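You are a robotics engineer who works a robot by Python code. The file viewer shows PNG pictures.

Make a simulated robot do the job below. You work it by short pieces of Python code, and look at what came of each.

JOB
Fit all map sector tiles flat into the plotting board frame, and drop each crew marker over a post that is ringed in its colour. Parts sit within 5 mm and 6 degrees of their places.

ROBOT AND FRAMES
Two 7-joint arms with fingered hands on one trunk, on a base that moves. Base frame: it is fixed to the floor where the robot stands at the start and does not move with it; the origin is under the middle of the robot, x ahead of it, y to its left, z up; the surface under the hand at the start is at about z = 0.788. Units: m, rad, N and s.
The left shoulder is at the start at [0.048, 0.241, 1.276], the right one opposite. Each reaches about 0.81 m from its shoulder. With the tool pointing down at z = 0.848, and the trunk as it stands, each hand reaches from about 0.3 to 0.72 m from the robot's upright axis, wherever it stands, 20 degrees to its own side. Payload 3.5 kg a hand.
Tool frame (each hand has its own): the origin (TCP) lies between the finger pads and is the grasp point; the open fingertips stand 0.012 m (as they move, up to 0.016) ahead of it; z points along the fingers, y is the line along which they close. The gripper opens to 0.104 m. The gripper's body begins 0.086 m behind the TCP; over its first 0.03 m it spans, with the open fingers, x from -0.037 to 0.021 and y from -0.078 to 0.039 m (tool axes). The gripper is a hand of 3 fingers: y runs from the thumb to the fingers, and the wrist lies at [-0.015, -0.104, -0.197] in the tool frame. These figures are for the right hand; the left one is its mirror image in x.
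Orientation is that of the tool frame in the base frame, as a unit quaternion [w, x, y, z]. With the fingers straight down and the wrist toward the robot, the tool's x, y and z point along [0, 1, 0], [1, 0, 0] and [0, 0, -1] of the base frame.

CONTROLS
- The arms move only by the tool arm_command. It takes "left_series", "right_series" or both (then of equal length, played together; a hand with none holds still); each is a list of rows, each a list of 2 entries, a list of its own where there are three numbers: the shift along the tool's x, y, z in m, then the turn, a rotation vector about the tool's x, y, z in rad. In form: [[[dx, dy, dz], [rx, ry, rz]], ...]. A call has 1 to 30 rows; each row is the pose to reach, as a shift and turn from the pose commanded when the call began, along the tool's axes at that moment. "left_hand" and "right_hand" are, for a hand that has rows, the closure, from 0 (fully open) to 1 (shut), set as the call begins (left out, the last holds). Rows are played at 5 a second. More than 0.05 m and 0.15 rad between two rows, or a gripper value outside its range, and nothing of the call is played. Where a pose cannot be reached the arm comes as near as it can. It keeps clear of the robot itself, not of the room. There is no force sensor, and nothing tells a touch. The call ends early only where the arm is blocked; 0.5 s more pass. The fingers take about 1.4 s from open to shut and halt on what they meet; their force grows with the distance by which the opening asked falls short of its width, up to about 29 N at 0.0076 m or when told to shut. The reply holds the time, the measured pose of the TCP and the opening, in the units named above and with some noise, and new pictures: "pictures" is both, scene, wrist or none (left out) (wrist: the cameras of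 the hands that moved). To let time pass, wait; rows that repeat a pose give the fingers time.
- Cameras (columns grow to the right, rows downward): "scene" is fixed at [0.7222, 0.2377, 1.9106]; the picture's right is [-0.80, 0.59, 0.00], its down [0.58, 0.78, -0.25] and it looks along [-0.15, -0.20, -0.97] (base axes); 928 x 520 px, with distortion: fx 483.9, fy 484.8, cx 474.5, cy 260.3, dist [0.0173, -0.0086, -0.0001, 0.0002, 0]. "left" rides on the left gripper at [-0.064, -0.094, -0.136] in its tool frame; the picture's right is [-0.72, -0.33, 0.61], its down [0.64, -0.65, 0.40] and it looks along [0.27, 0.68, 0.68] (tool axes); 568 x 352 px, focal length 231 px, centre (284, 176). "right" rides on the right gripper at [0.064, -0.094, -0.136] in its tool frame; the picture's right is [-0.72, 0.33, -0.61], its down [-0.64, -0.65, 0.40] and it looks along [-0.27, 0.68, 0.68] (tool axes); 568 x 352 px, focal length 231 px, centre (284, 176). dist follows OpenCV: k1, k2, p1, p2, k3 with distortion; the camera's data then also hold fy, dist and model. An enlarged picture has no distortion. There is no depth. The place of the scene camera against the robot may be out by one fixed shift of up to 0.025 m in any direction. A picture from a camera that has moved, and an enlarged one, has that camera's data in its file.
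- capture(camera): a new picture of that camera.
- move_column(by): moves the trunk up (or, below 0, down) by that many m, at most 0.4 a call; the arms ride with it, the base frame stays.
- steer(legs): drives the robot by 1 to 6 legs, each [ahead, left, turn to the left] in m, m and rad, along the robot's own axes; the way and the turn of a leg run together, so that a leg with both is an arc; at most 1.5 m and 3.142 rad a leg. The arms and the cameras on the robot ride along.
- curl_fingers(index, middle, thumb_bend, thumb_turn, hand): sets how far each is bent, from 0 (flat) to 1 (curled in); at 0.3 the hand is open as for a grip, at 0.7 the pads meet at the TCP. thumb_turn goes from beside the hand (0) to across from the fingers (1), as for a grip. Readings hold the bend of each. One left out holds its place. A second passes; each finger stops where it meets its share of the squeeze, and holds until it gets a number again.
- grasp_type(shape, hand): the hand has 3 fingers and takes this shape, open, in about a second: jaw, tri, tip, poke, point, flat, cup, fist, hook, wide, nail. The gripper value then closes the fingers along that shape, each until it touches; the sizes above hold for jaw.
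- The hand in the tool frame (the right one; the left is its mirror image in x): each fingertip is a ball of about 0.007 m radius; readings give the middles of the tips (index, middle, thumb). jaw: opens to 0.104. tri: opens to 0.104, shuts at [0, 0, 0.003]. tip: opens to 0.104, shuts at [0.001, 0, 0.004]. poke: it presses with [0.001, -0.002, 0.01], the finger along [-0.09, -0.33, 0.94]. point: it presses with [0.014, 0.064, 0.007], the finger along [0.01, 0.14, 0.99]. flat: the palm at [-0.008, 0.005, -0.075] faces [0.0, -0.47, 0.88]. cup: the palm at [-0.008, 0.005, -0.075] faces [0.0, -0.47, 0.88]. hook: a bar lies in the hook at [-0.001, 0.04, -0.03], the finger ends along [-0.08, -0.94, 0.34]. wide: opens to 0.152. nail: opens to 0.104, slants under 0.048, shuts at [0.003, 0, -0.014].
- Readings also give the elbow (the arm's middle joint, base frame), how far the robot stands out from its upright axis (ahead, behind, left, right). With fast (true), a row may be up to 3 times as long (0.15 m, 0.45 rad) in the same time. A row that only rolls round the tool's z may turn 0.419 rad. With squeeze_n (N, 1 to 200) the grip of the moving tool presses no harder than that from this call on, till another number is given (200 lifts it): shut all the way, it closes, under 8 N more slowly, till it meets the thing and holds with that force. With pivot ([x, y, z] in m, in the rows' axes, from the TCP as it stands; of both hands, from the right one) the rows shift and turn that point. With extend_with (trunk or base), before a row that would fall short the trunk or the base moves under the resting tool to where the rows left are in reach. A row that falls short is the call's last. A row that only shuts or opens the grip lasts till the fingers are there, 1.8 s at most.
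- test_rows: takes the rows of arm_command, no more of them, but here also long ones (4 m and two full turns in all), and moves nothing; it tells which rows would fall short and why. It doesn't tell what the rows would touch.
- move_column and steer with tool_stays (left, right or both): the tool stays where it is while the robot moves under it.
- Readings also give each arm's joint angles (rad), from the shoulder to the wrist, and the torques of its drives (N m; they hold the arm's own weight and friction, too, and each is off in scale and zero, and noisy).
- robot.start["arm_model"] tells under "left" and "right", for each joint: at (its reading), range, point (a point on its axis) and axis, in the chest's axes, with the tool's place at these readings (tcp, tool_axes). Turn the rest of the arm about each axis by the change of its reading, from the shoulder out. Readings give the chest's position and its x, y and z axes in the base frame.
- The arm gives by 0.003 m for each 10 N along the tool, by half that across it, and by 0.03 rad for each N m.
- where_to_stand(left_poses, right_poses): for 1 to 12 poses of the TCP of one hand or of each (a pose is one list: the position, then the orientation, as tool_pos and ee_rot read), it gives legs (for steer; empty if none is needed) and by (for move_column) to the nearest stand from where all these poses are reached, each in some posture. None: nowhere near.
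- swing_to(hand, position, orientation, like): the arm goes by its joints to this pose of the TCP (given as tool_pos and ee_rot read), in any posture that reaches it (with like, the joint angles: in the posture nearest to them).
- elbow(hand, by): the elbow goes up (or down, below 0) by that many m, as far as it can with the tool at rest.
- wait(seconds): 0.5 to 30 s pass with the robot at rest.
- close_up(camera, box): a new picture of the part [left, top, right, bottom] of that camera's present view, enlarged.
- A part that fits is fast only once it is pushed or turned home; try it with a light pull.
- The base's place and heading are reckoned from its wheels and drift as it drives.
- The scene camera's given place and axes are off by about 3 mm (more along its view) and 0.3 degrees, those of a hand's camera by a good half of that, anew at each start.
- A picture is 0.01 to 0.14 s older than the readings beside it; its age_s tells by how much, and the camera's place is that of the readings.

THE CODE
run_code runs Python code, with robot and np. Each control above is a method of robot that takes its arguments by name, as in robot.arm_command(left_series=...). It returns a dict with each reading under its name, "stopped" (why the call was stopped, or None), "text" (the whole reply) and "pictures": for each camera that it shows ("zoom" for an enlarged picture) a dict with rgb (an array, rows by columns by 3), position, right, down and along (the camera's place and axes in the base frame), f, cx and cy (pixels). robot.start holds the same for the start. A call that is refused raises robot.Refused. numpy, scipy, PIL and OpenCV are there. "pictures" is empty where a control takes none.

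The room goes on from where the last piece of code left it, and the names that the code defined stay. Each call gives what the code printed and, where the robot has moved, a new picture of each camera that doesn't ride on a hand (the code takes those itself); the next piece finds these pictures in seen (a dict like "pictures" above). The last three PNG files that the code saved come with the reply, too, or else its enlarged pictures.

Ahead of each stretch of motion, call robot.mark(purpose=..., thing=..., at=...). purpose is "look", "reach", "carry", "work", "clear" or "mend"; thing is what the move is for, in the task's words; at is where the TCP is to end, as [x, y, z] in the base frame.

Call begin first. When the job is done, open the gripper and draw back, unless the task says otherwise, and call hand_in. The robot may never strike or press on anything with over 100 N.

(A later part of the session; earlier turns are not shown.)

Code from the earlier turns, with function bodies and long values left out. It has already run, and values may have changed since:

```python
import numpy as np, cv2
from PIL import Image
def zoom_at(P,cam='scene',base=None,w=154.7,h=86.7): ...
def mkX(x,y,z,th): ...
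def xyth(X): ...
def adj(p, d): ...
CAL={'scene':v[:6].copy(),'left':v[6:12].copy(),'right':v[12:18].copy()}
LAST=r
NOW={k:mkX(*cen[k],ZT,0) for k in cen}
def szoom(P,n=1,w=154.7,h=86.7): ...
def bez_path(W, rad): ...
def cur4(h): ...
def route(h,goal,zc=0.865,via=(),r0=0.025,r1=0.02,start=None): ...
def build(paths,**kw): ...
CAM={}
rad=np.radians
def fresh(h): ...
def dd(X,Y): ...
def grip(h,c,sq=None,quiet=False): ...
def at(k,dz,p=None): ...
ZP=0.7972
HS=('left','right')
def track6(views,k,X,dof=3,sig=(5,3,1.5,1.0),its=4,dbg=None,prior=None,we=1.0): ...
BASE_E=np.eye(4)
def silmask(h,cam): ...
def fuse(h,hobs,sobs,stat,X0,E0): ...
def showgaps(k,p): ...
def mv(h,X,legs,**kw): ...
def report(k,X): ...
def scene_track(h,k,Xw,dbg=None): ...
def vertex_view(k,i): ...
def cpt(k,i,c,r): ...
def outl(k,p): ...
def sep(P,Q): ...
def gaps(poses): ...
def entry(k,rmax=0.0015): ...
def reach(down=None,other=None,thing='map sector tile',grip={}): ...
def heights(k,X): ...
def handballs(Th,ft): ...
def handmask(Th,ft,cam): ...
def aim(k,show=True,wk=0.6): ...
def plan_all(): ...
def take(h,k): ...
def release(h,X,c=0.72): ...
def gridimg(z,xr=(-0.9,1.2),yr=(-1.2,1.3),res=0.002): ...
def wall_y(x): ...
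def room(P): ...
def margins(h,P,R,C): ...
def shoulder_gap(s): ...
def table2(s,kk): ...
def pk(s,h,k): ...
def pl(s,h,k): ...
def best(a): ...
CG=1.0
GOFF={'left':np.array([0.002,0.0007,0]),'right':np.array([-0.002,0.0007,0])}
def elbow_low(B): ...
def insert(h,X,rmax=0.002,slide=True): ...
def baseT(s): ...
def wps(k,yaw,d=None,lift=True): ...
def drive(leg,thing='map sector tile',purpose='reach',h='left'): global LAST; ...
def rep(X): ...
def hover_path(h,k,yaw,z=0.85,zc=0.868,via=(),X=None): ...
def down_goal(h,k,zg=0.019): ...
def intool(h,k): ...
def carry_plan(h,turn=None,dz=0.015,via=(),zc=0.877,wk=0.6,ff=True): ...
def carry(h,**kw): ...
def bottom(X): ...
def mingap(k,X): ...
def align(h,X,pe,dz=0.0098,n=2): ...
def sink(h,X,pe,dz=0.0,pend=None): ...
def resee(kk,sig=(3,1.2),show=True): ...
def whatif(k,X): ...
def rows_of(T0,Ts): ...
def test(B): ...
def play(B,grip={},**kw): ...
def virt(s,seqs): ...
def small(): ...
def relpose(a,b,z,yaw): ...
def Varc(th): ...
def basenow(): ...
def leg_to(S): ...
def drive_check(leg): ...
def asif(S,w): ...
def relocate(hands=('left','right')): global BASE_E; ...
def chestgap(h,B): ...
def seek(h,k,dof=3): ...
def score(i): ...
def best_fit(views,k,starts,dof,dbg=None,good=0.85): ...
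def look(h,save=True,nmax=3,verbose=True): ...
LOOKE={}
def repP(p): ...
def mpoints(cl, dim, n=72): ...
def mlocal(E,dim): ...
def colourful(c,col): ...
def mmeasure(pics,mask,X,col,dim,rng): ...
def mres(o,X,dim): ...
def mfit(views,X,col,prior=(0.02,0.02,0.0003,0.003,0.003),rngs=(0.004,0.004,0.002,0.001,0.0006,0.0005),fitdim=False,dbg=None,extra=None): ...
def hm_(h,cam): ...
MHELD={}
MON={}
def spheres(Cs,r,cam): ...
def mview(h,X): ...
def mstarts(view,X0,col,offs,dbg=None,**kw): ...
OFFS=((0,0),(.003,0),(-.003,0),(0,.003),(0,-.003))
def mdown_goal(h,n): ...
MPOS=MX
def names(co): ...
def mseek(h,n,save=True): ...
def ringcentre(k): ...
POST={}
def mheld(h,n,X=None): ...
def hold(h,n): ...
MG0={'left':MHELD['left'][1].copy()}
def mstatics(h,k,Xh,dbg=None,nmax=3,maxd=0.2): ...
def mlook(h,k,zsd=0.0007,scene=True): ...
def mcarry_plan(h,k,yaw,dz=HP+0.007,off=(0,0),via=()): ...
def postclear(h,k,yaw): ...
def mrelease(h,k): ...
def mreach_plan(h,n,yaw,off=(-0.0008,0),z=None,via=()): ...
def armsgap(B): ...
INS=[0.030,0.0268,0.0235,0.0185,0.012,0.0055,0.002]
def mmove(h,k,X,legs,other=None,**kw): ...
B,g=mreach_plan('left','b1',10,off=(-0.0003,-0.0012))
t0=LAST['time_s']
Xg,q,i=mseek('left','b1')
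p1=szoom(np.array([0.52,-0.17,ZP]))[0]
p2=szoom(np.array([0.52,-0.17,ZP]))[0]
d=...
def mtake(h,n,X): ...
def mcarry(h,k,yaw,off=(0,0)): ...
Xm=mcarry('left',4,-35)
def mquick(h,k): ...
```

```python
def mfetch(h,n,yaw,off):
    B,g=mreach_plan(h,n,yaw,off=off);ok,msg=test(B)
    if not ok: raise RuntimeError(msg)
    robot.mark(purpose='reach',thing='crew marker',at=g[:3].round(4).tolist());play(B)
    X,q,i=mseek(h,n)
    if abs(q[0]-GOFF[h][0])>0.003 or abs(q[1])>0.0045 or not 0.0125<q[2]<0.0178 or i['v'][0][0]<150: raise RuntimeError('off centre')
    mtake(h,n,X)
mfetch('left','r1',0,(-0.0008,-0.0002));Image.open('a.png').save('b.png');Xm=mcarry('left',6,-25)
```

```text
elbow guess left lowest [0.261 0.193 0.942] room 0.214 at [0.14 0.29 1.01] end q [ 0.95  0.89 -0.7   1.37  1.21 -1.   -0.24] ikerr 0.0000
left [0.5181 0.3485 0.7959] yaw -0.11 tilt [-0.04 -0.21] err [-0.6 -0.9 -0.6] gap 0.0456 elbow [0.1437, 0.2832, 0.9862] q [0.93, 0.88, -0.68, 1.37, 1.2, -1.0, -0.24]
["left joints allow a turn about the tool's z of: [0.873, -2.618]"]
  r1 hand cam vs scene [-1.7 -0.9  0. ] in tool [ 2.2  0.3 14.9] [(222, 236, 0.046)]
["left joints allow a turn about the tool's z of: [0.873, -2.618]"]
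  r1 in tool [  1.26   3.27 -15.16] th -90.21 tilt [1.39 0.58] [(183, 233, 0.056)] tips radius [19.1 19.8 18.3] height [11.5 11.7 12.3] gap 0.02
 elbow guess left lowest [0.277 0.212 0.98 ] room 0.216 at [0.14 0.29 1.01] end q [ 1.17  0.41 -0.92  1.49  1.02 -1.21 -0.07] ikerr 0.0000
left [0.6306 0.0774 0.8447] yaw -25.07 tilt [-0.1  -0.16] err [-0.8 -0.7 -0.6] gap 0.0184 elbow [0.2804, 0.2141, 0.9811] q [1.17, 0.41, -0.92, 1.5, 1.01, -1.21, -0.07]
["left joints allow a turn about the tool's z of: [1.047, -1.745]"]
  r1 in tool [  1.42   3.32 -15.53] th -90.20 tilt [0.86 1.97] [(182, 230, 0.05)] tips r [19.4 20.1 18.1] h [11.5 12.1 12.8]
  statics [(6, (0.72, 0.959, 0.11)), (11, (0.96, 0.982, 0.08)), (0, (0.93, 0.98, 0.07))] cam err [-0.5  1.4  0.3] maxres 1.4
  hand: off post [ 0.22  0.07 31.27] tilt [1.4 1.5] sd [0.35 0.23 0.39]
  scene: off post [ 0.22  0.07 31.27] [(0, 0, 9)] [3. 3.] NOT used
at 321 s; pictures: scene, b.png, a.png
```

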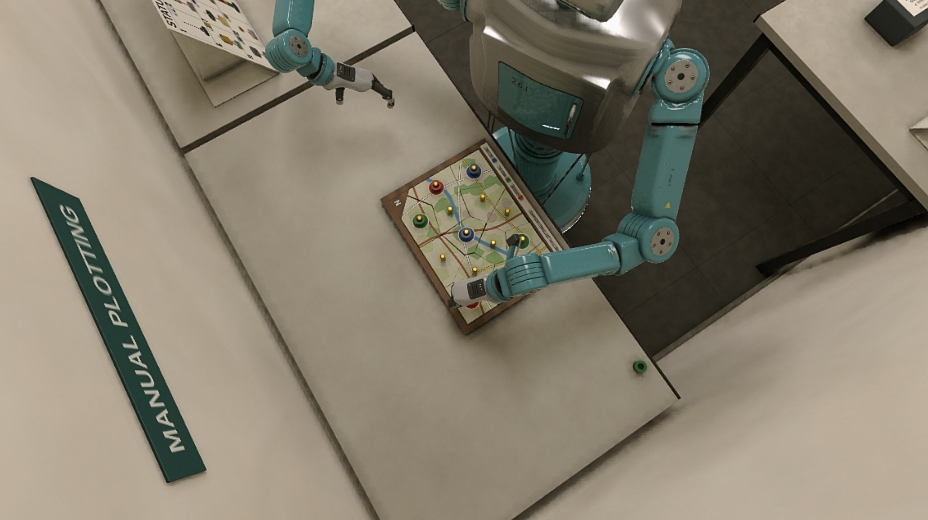

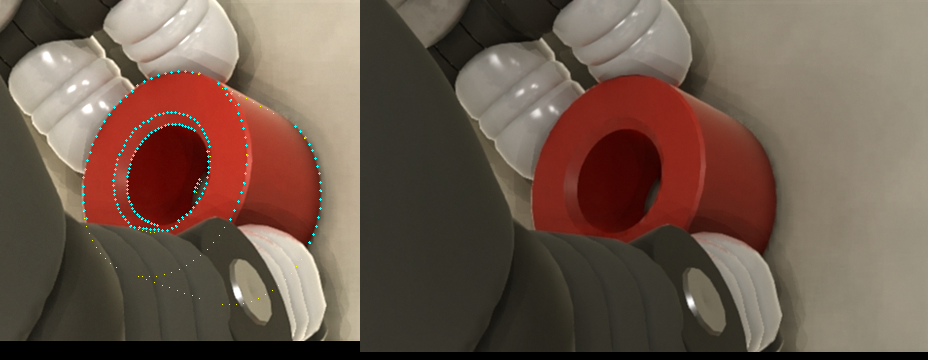

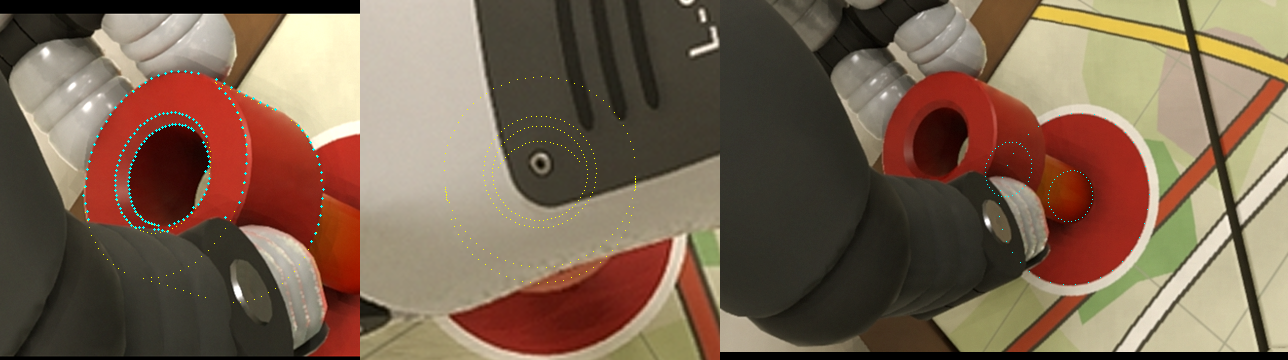

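```python
Xm[:2,3]+=[0.0004,0.0003]
mmove('left',6,Xm,[0.029,0.0262,0.023,0.018,0.0115,0.0055,0.002])
if mquick('left',6): mrelease('left',6)
for yaw in (15,25):
    B,g=mreach_plan('left','g2',yaw,off=(-0.001,-0.0003));print(test(B))
    T=BASE_E@B['left'][0][-1];print([round(float(room((T@[*p,1])[:3])),3) for p in ([0,0.06,-0.02],[0.015,-0.104,-0.197],[0.03,0,-0.08])])
a=MPOS['g2'][:2,3]
for yaw in (-40,-55,-70): print(yaw,postclear('left',3,yaw),virt(xyth(basenow()),{'left':[[*a,0.86,rad(20)],[*a,0.796,rad(20)],[*a,0.866,rad(20)],[*POST[3][:2],0.866,rad(yaw)],[*POST[3][:2],0.812,rad(yaw)]]}))
```

```text
left [0.6304 0.0761 0.8158] yaw -24.97 tilt [-0.04 -0.19] err [-0.3 -1.7 -0.3] gap 0.0184 elbow [0.275, 0.2036, 0.9663] q [1.12, 0.4, -0.93, 1.47, 0.99, -1.15, -0.09]
["left joints allow a turn about the tool's z of: [1.047, -2.443]"]
 slip in the grip [ 0.8  0.1 -0.3] off post [-0.4 -0.1  3.2] tilt [-1.2  1.2] [(121, 237, 0.102)]
["left joints allow a turn about the tool's z of: [1.047, -2.443]"]
 released r1 moved [-0.1  0.4 -1.1] tilt [-1.1  0.2] [(160, 240, 0.103)] gap 0.0418
 elbow guess left lowest [0.274 0.209 0.972] room 0.208 at [0.06 0.3  1.04] end q [ 0.66  1.21 -0.56  1.49  1.31 -0.83 -0.09] ikerr 0.0000
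(True, '16 rows: every row is in reach')
[0.099, 0.137, 0.09]
 elbow guess left lowest [0.274 0.209 0.972] room 0.209 at [0.06 0.3  1.04] end q [ 0.65  1.22 -0.57  1.56  1.11 -0.84  0.23] ikerr 0.0000
(True, '16 rows: every row is in reach')
[0.089, 0.155, 0.092]
-40 (np.float64(7.5), 9) 8 rows: every row is in reach
-55 (np.float64(13.2), 9) 8 rows: every row is in reach
-70 (np.float64(18.8), 7) 9 rows: every row is in reach
at 332 s; pictures: scene, b.png, a.png
```

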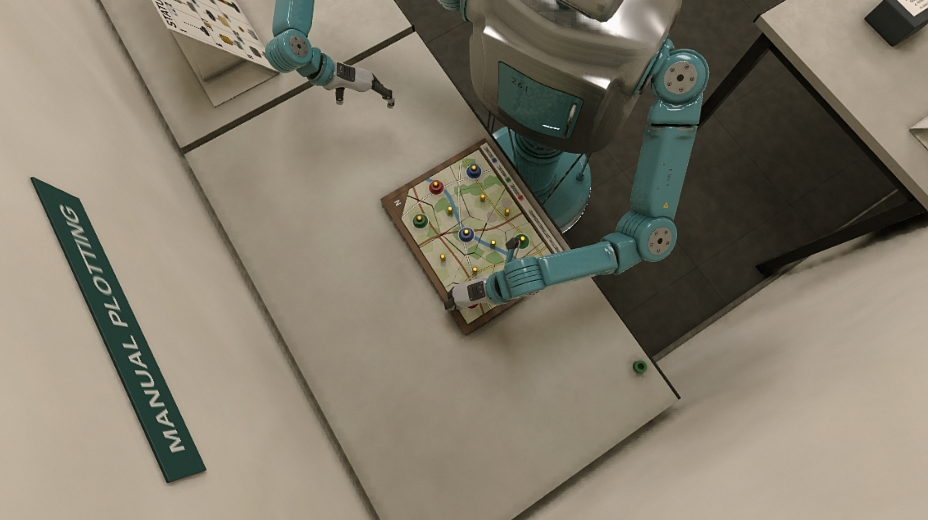

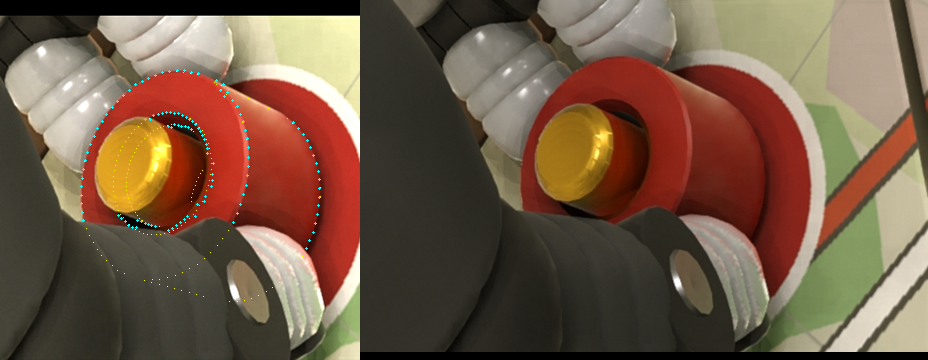

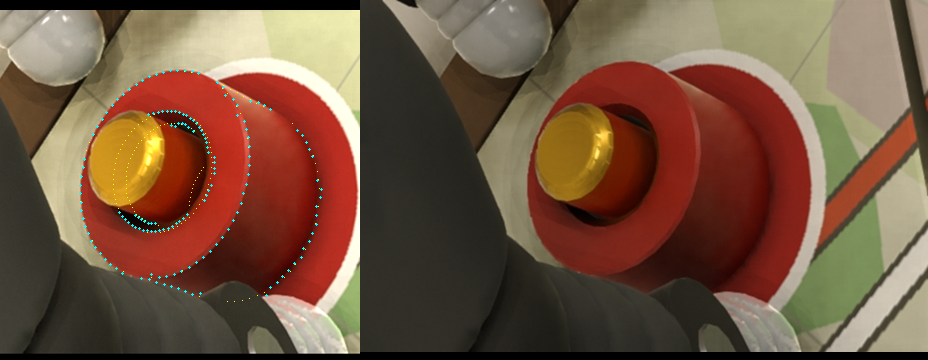

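```python
mfetch('left','g2',10,(-0.0013,-0.0005));Image.open('a.png').save('b.png');Xm=mcarry('left',3,-62)
```

```text
elbow guess left lowest [0.274 0.209 0.972] room 0.208 at [0.06 0.3  1.04] end q [ 0.68  1.2  -0.56  1.45  1.4  -0.85 -0.26] ikerr 0.0000
left [0.4062 0.4279 0.7965] yaw 9.74 tilt [0.09 0.01] err [-1.1  0.   0.1] gap 0.0418 elbow [0.0537, 0.3024, 1.0306] q [0.68, 1.21, -0.57, 1.45, 1.41, -0.84, -0.26]
["left joints allow a turn about the tool's z of: [1.047, -2.793]"]
  g2 hand cam vs scene [-1.6 -0.8 -0.4] in tool [ 1.5  1.5 15.7] [(218, 236, 0.044)]
["left joints allow a turn about the tool's z of: [1.047, -2.793]"]
  g2 in tool [  0.78  -0.52 -15.62] th -100.12 tilt [1.24 1.49] [(178, 234, 0.047)] tips radius [18.2 20.  18.5] height [11.5 11.5 11. ] gap 0.0177
 elbow guess left lowest [0.168 0.264 0.967] room 0.208 at [0.04 0.3  1.06] end q [ 0.94  0.76 -0.85  2.09  1.39 -1.32 -0.48] ikerr 0.0000
left [0.4441 0.0348 0.8448] yaw -62.26 tilt [-0.03 -0.02] err [-0.1 -2.  -1.1] gap 0.0187 elbow [0.1742, 0.2665, 0.9663] q [0.94, 0.76, -0.86, 2.09, 1.39, -1.32, -0.48]
["left joints allow a turn about the tool's z of: [3.142, -1.571]"]
  g2 in tool [  1.3   -0.34 -15.53] th -100.11 tilt [0.9  1.07] [(192, 234, 0.045)] tips r [18.6 18.9 18.2] h [11.4 11.  11. ]
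  statics [(3, (0.68, 0.973, 0.05)), (8, (0.92, 0.975, 0.12)), (7, (0.67, 0.972, 0.02))] cam err [ 0.5  0.9 -0.1] maxres 0.6
  hand: off post [ 0.76 -0.41 32.07] tilt [ 1.4 -0.2] sd [0.31 0.25 0.36]
  scene: off post [ 1.54 -0.42 32.05] [(31, 40, 0.065)] [0.2  0.19] NOT used
at 354 s; pictures: scene, b.png, a.png
```

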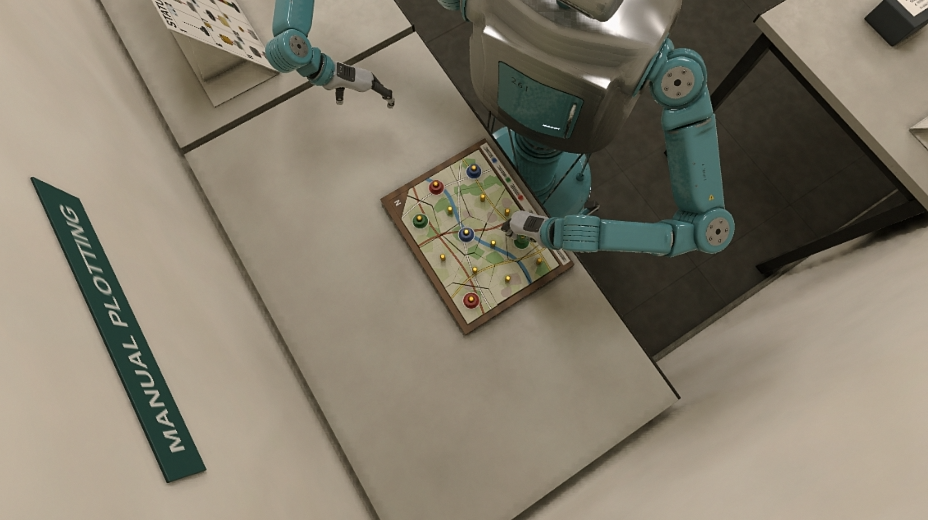

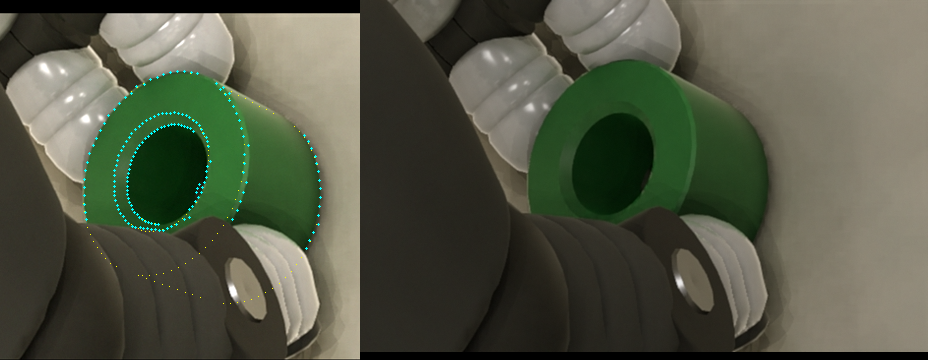

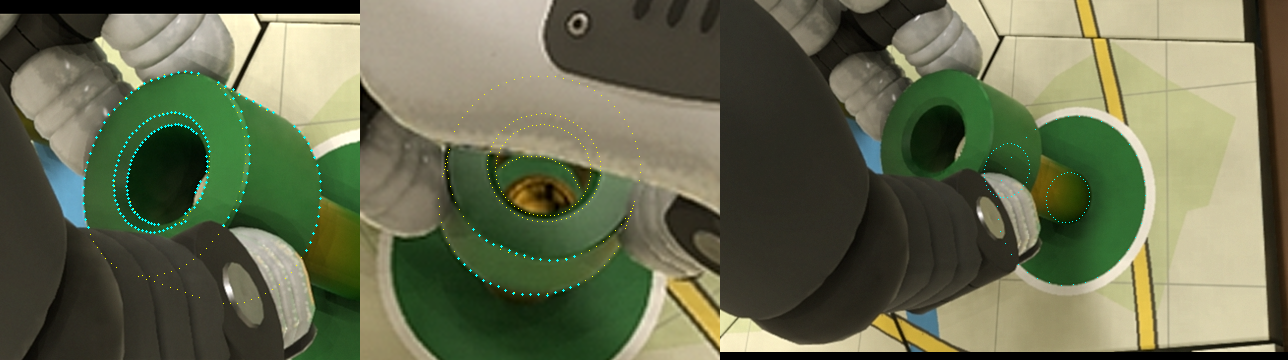

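```python
Xm[:2,3]+=[0.0004,0.0]
mmove('left',3,Xm,INS)
if mquick('left',3): mrelease('left',3)
gp=np.array([0.47,0.27,0.90,rad(-25)])
B=build({'left':route('left',gp,zc=0.868,r0=0.03,r1=0.001)},v0=0.008,v1=0.008);elbow_low(B);print(test(B));print(np.array([T[:3,3] for T in B['left'][0]]).round(3))
```

```text
left [0.4424 0.0365 0.8149] yaw -62.08 tilt [-0.07 -0.02] err [-0.6 -0.7 -0.9] gap 0.0191 elbow [0.1631, 0.2618, 0.9574] q [0.88, 0.77, -0.88, 2.06, 1.35, -1.26, -0.53]
["left joints allow a turn about the tool's z of: [3.142, -1.571]"]
 slip in the grip [-0.1 -0.4 -0.3] off post [-1.   0.7  1.9] tilt [-0.5  0.8] [(127, 238, 0.106)]
["left joints allow a turn about the tool's z of: [3.142, -1.571]"]
 released g2 moved [-1.9  0.8  0.5] tilt [-0.1 -0. ] [(166, 238, 0.111)] gap 0.0445
 elbow guess left lowest [0.162 0.262 0.962] room 0.207 at [0.11 0.3  1.03] end q [ 0.98  1.05 -0.61  1.73  1.5  -1.27 -0.43] ikerr 0.0000
(True, '9 rows: every row is in reach')
[[0.443 0.037 0.829]
 [0.443 0.04  0.852]
 [0.447 0.068 0.871]
 [0.452 0.111 0.878]
 [0.457 0.156 0.884]
 [0.462 0.199 0.89 ]
 [0.466 0.233 0.895]
 [0.468 0.257 0.898]
 [0.47  0.27  0.9  ]]
at 364 s; pictures: scene, b.png, a.png
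```

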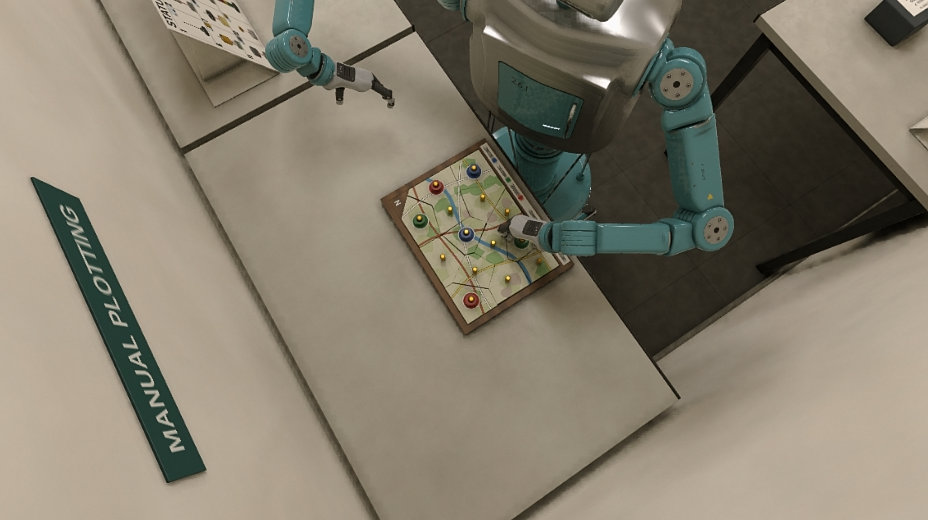

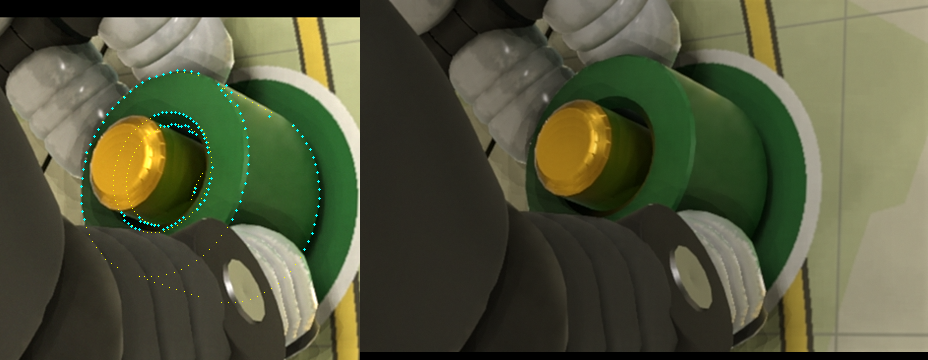

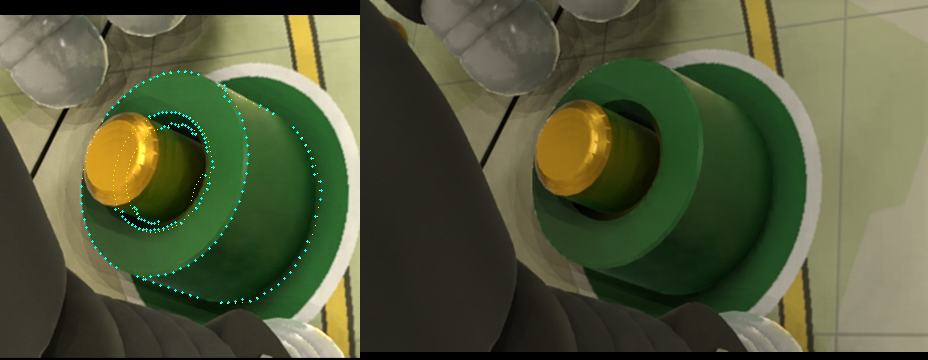

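```python
Ts,Send=B['left'];robot.mark(purpose='clear',thing='crew marker',at=gp[:3].round(4).tolist())
c=cur4('left');B1=build({'left':bez_path([c,c+[0,0,0.05,0],c+[0.002,0.02,0.055,rad(3)]],[(0.025,0.015)])},v0=0.008,v1=0.012);play(B1)
B2=build({'left':bez_path([cur4('left'),gp],[])},v0=0.012,v1=0.008);ok,msg=test(B2);assert ok,msg
play(B2,{'left':0.0})
pf=szoom(np.array([0.53,-0.05,ZP]),w=372,h=208.4)[0];Image.fromarray(pf['rgb']).save('a.png')
FIN={}
for k in range(14):
    p=szoom(NOW[k][:3,3]);cp=p[0]['position'];ms=spheres([POST[j]+[0,0,.0085] for j in MON],0.0175,cp)
    X,info=track6([(p,ms)],k,NOW[k],3,sig=(3,1.2));FIN[k]=X;print('tile',k,'off target',dd(X,at(k,0)),'moved',dd(X,NOW[k]),info['v'])
    if k in MON:
        Xk,i=mfit([(p,spheres([X[:3,3]+[0,0,z] for z in (0.019,0.022)],0.0068,cp))],mkX(*X[:2,3],ZP,0),MON[k][0],prior=(0.002,0.002,0.0003,0.003,0.003),rngs=(0.001,0.0007,0.0006,0.0005));print('    marker',MON[k],'off post',((Xk-X)[:3,3]*1e3).round(1),i['v'])
```

```text
left [0.4447 0.0559 0.8708] yaw -58.94 tilt [ 0.07 -0.16] err [-0.3 -1.3  0.1] gap 0.0446 elbow [0.1659, 0.2764, 0.9791] q [0.97, 0.81, -0.8, 2.11, 1.44, -1.34, -0.44]
["left joints allow a turn about the tool's z of: [2.967, -1.571]"]
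left [0.4713 0.2692 0.8989] yaw -25.34 tilt [-0.06 -0.1 ] err [ 1.3 -0.8 -1.1] gap 0.1014 elbow [0.1137, 0.3051, 1.028] q [0.99, 1.06, -0.62, 1.73, 1.52, -1.26, -0.43]
["left joints allow a turn about the tool's z of: [2.618, -3.142]"]
tile 0 off target [0.55 0.76 0.2 ] moved [-0.  0.  0.] [(0.98, 0.992, 0.12)]
tile 1 off target [ 0.8  -0.49 -1.13] moved [-0.  0. -0.] [(0.98, 0.969, 0.15)]
tile 2 off target [-0.29  0.26 -0.61] moved [-0.03  0.01  0.  ] [(0.89, 0.991, 0.09)]
    marker b2 off post [-0.7 -0.1  0. ] [(140, 185, 0.084)]
tile 3 off target [ 0.21 -0.24 -0.93] moved [-0.11 -0.18 -0.  ] [(0.84, 0.989, 0.09)]
    marker g2 off post [-0.4 -0.4  0. ] [(136, 170, 0.069)]
tile 4 off target [-0.3  -1.28  1.08] moved [0.01 0.01 0.  ] [(0.84, 0.988, 0.12)]
    marker b1 off post [ 0.5 -0.  -0. ] [(162, 197, 0.032)]
tile 5 off target [0.37 0.28 0.45] moved [ 0.19  0.02 -0.  ] [(0.89, 0.993, 0.12)]
    marker g1 off post [0.6 0.2 0. ] [(162, 196, 0.072)]
tile 6 off target [ 0.92  0.57 -0.02] moved [ 0.04 -0.    0.01] [(0.89, 0.988, 0.09)]
    marker r1 off post [ 0.5 -0.1  0. ] [(196, 197, 0.049)]
tile 7 off target [-0.15  0.18 -0.24] moved [-0. -0. -0.] [(0.99, 0.987, 0.09)]
tile 8 off target [ 1.03  0.28 -0.75] moved [-0. -0. -0.] [(0.96, 0.993, 0.11)]
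tile 9 off target [ 0.79  0.13 -0.91] moved [-0. -0.  0.] [(0.97, 0.98, 0.07)]
tile 10 off target [-0.6  -0.22 -0.32] moved [-0.  0. -0.] [(0.97, 0.981, 0.09)]
tile 11 off target [ 0.23 -0.25 -0.19] moved [-0.  0.  0.] [(1.0, 0.994, 0.16)]
tile 12 off target [-0.67 -0.73 -0.11] moved [ 0.19  0.   -0.  ] [(0.89, 0.99, 0.07)]
    marker r2 off post [-0.   0.4  0. ] [(150, 196, 0.066)]
tile 13 off target [-0.53 -1.57 -0.37] moved [0.01 0.02 0.02] [(0.98, 0.988, 0.12)]
at 382 s; pictures: scene, a.png
```

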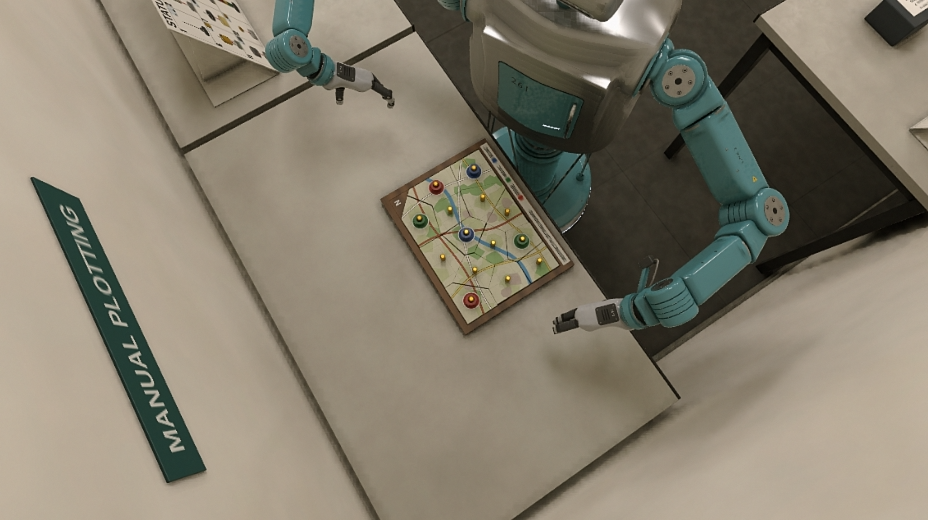

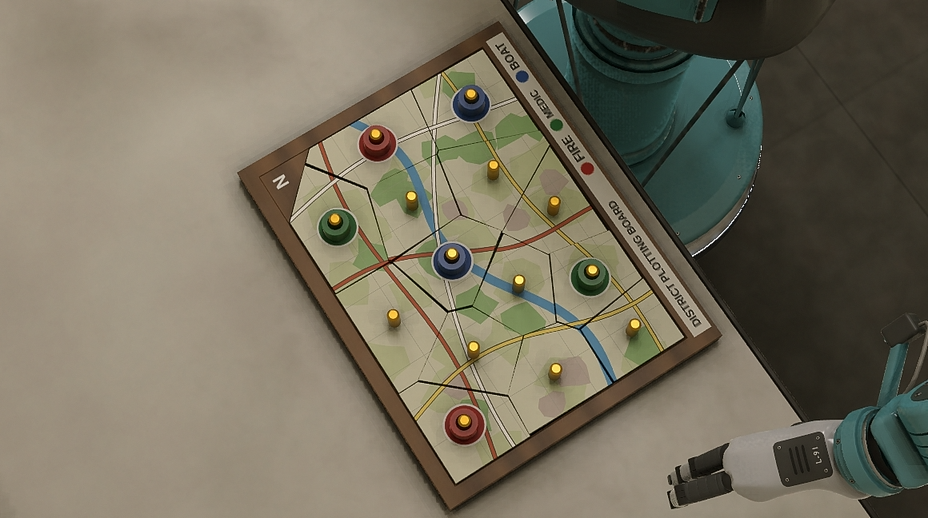

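```python
ims=[]
for h in HS:
    fresh(h);cam=adj(CAM[h],CAL[h]);P=repP([0.53,-0.05,ZP]);ims.append(zoom_at(P,h,cam,240,148.7)['rgb'])
Image.fromarray(np.hstack(ims)).resize((1590,493),Image.LANCZOS).save('a.png')
s1=robot.capture(camera='scene')['pictures']['scene']['rgb'];s0=robot.start['pictures']['scene']['rgb']
Image.fromarray(np.vstack([s0,s1])).save('b.png')
```

```text
at 386 s; pictures: a.png, b.png
```

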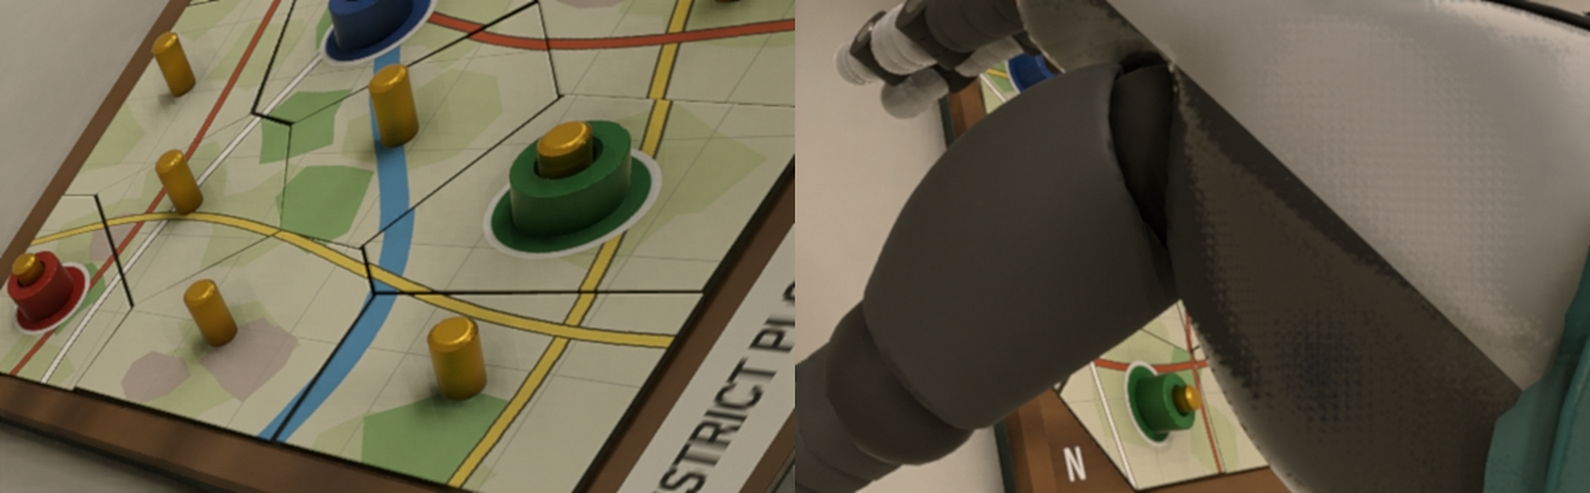

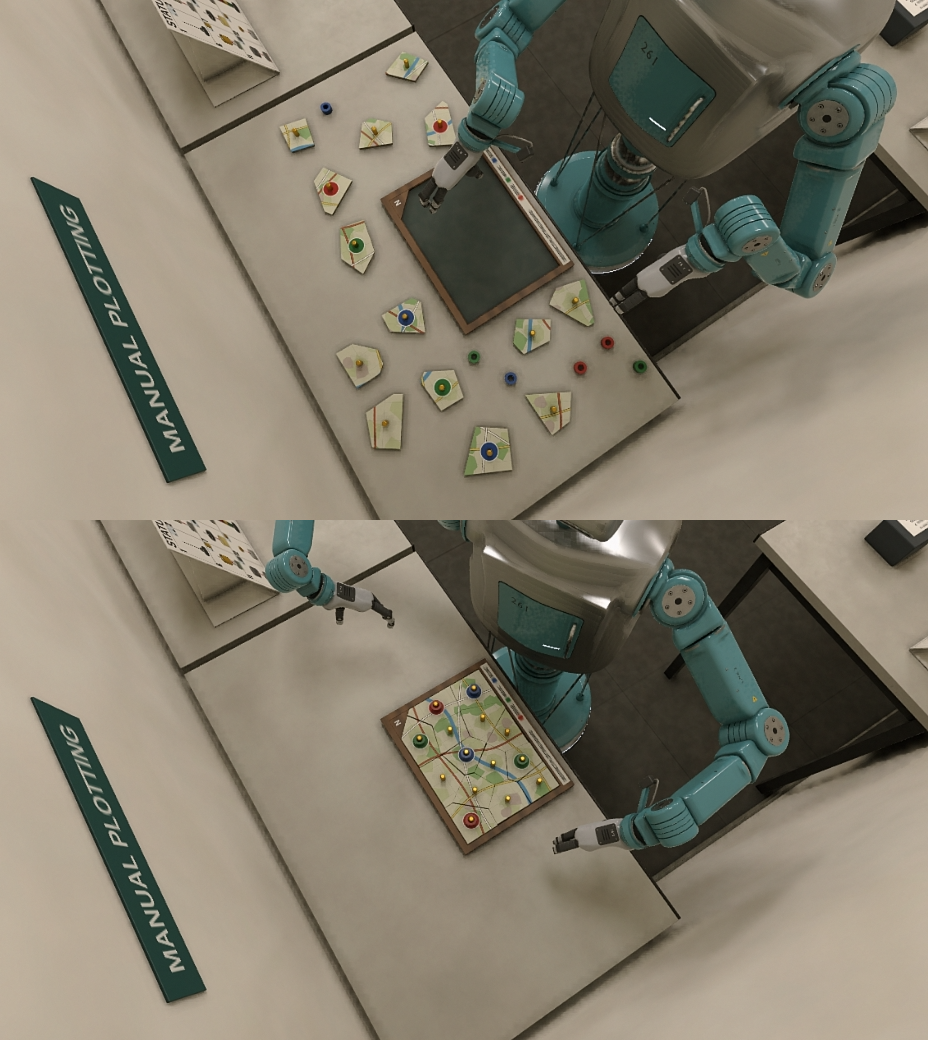

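Request:
hand_in()

```text
Handed in.
```

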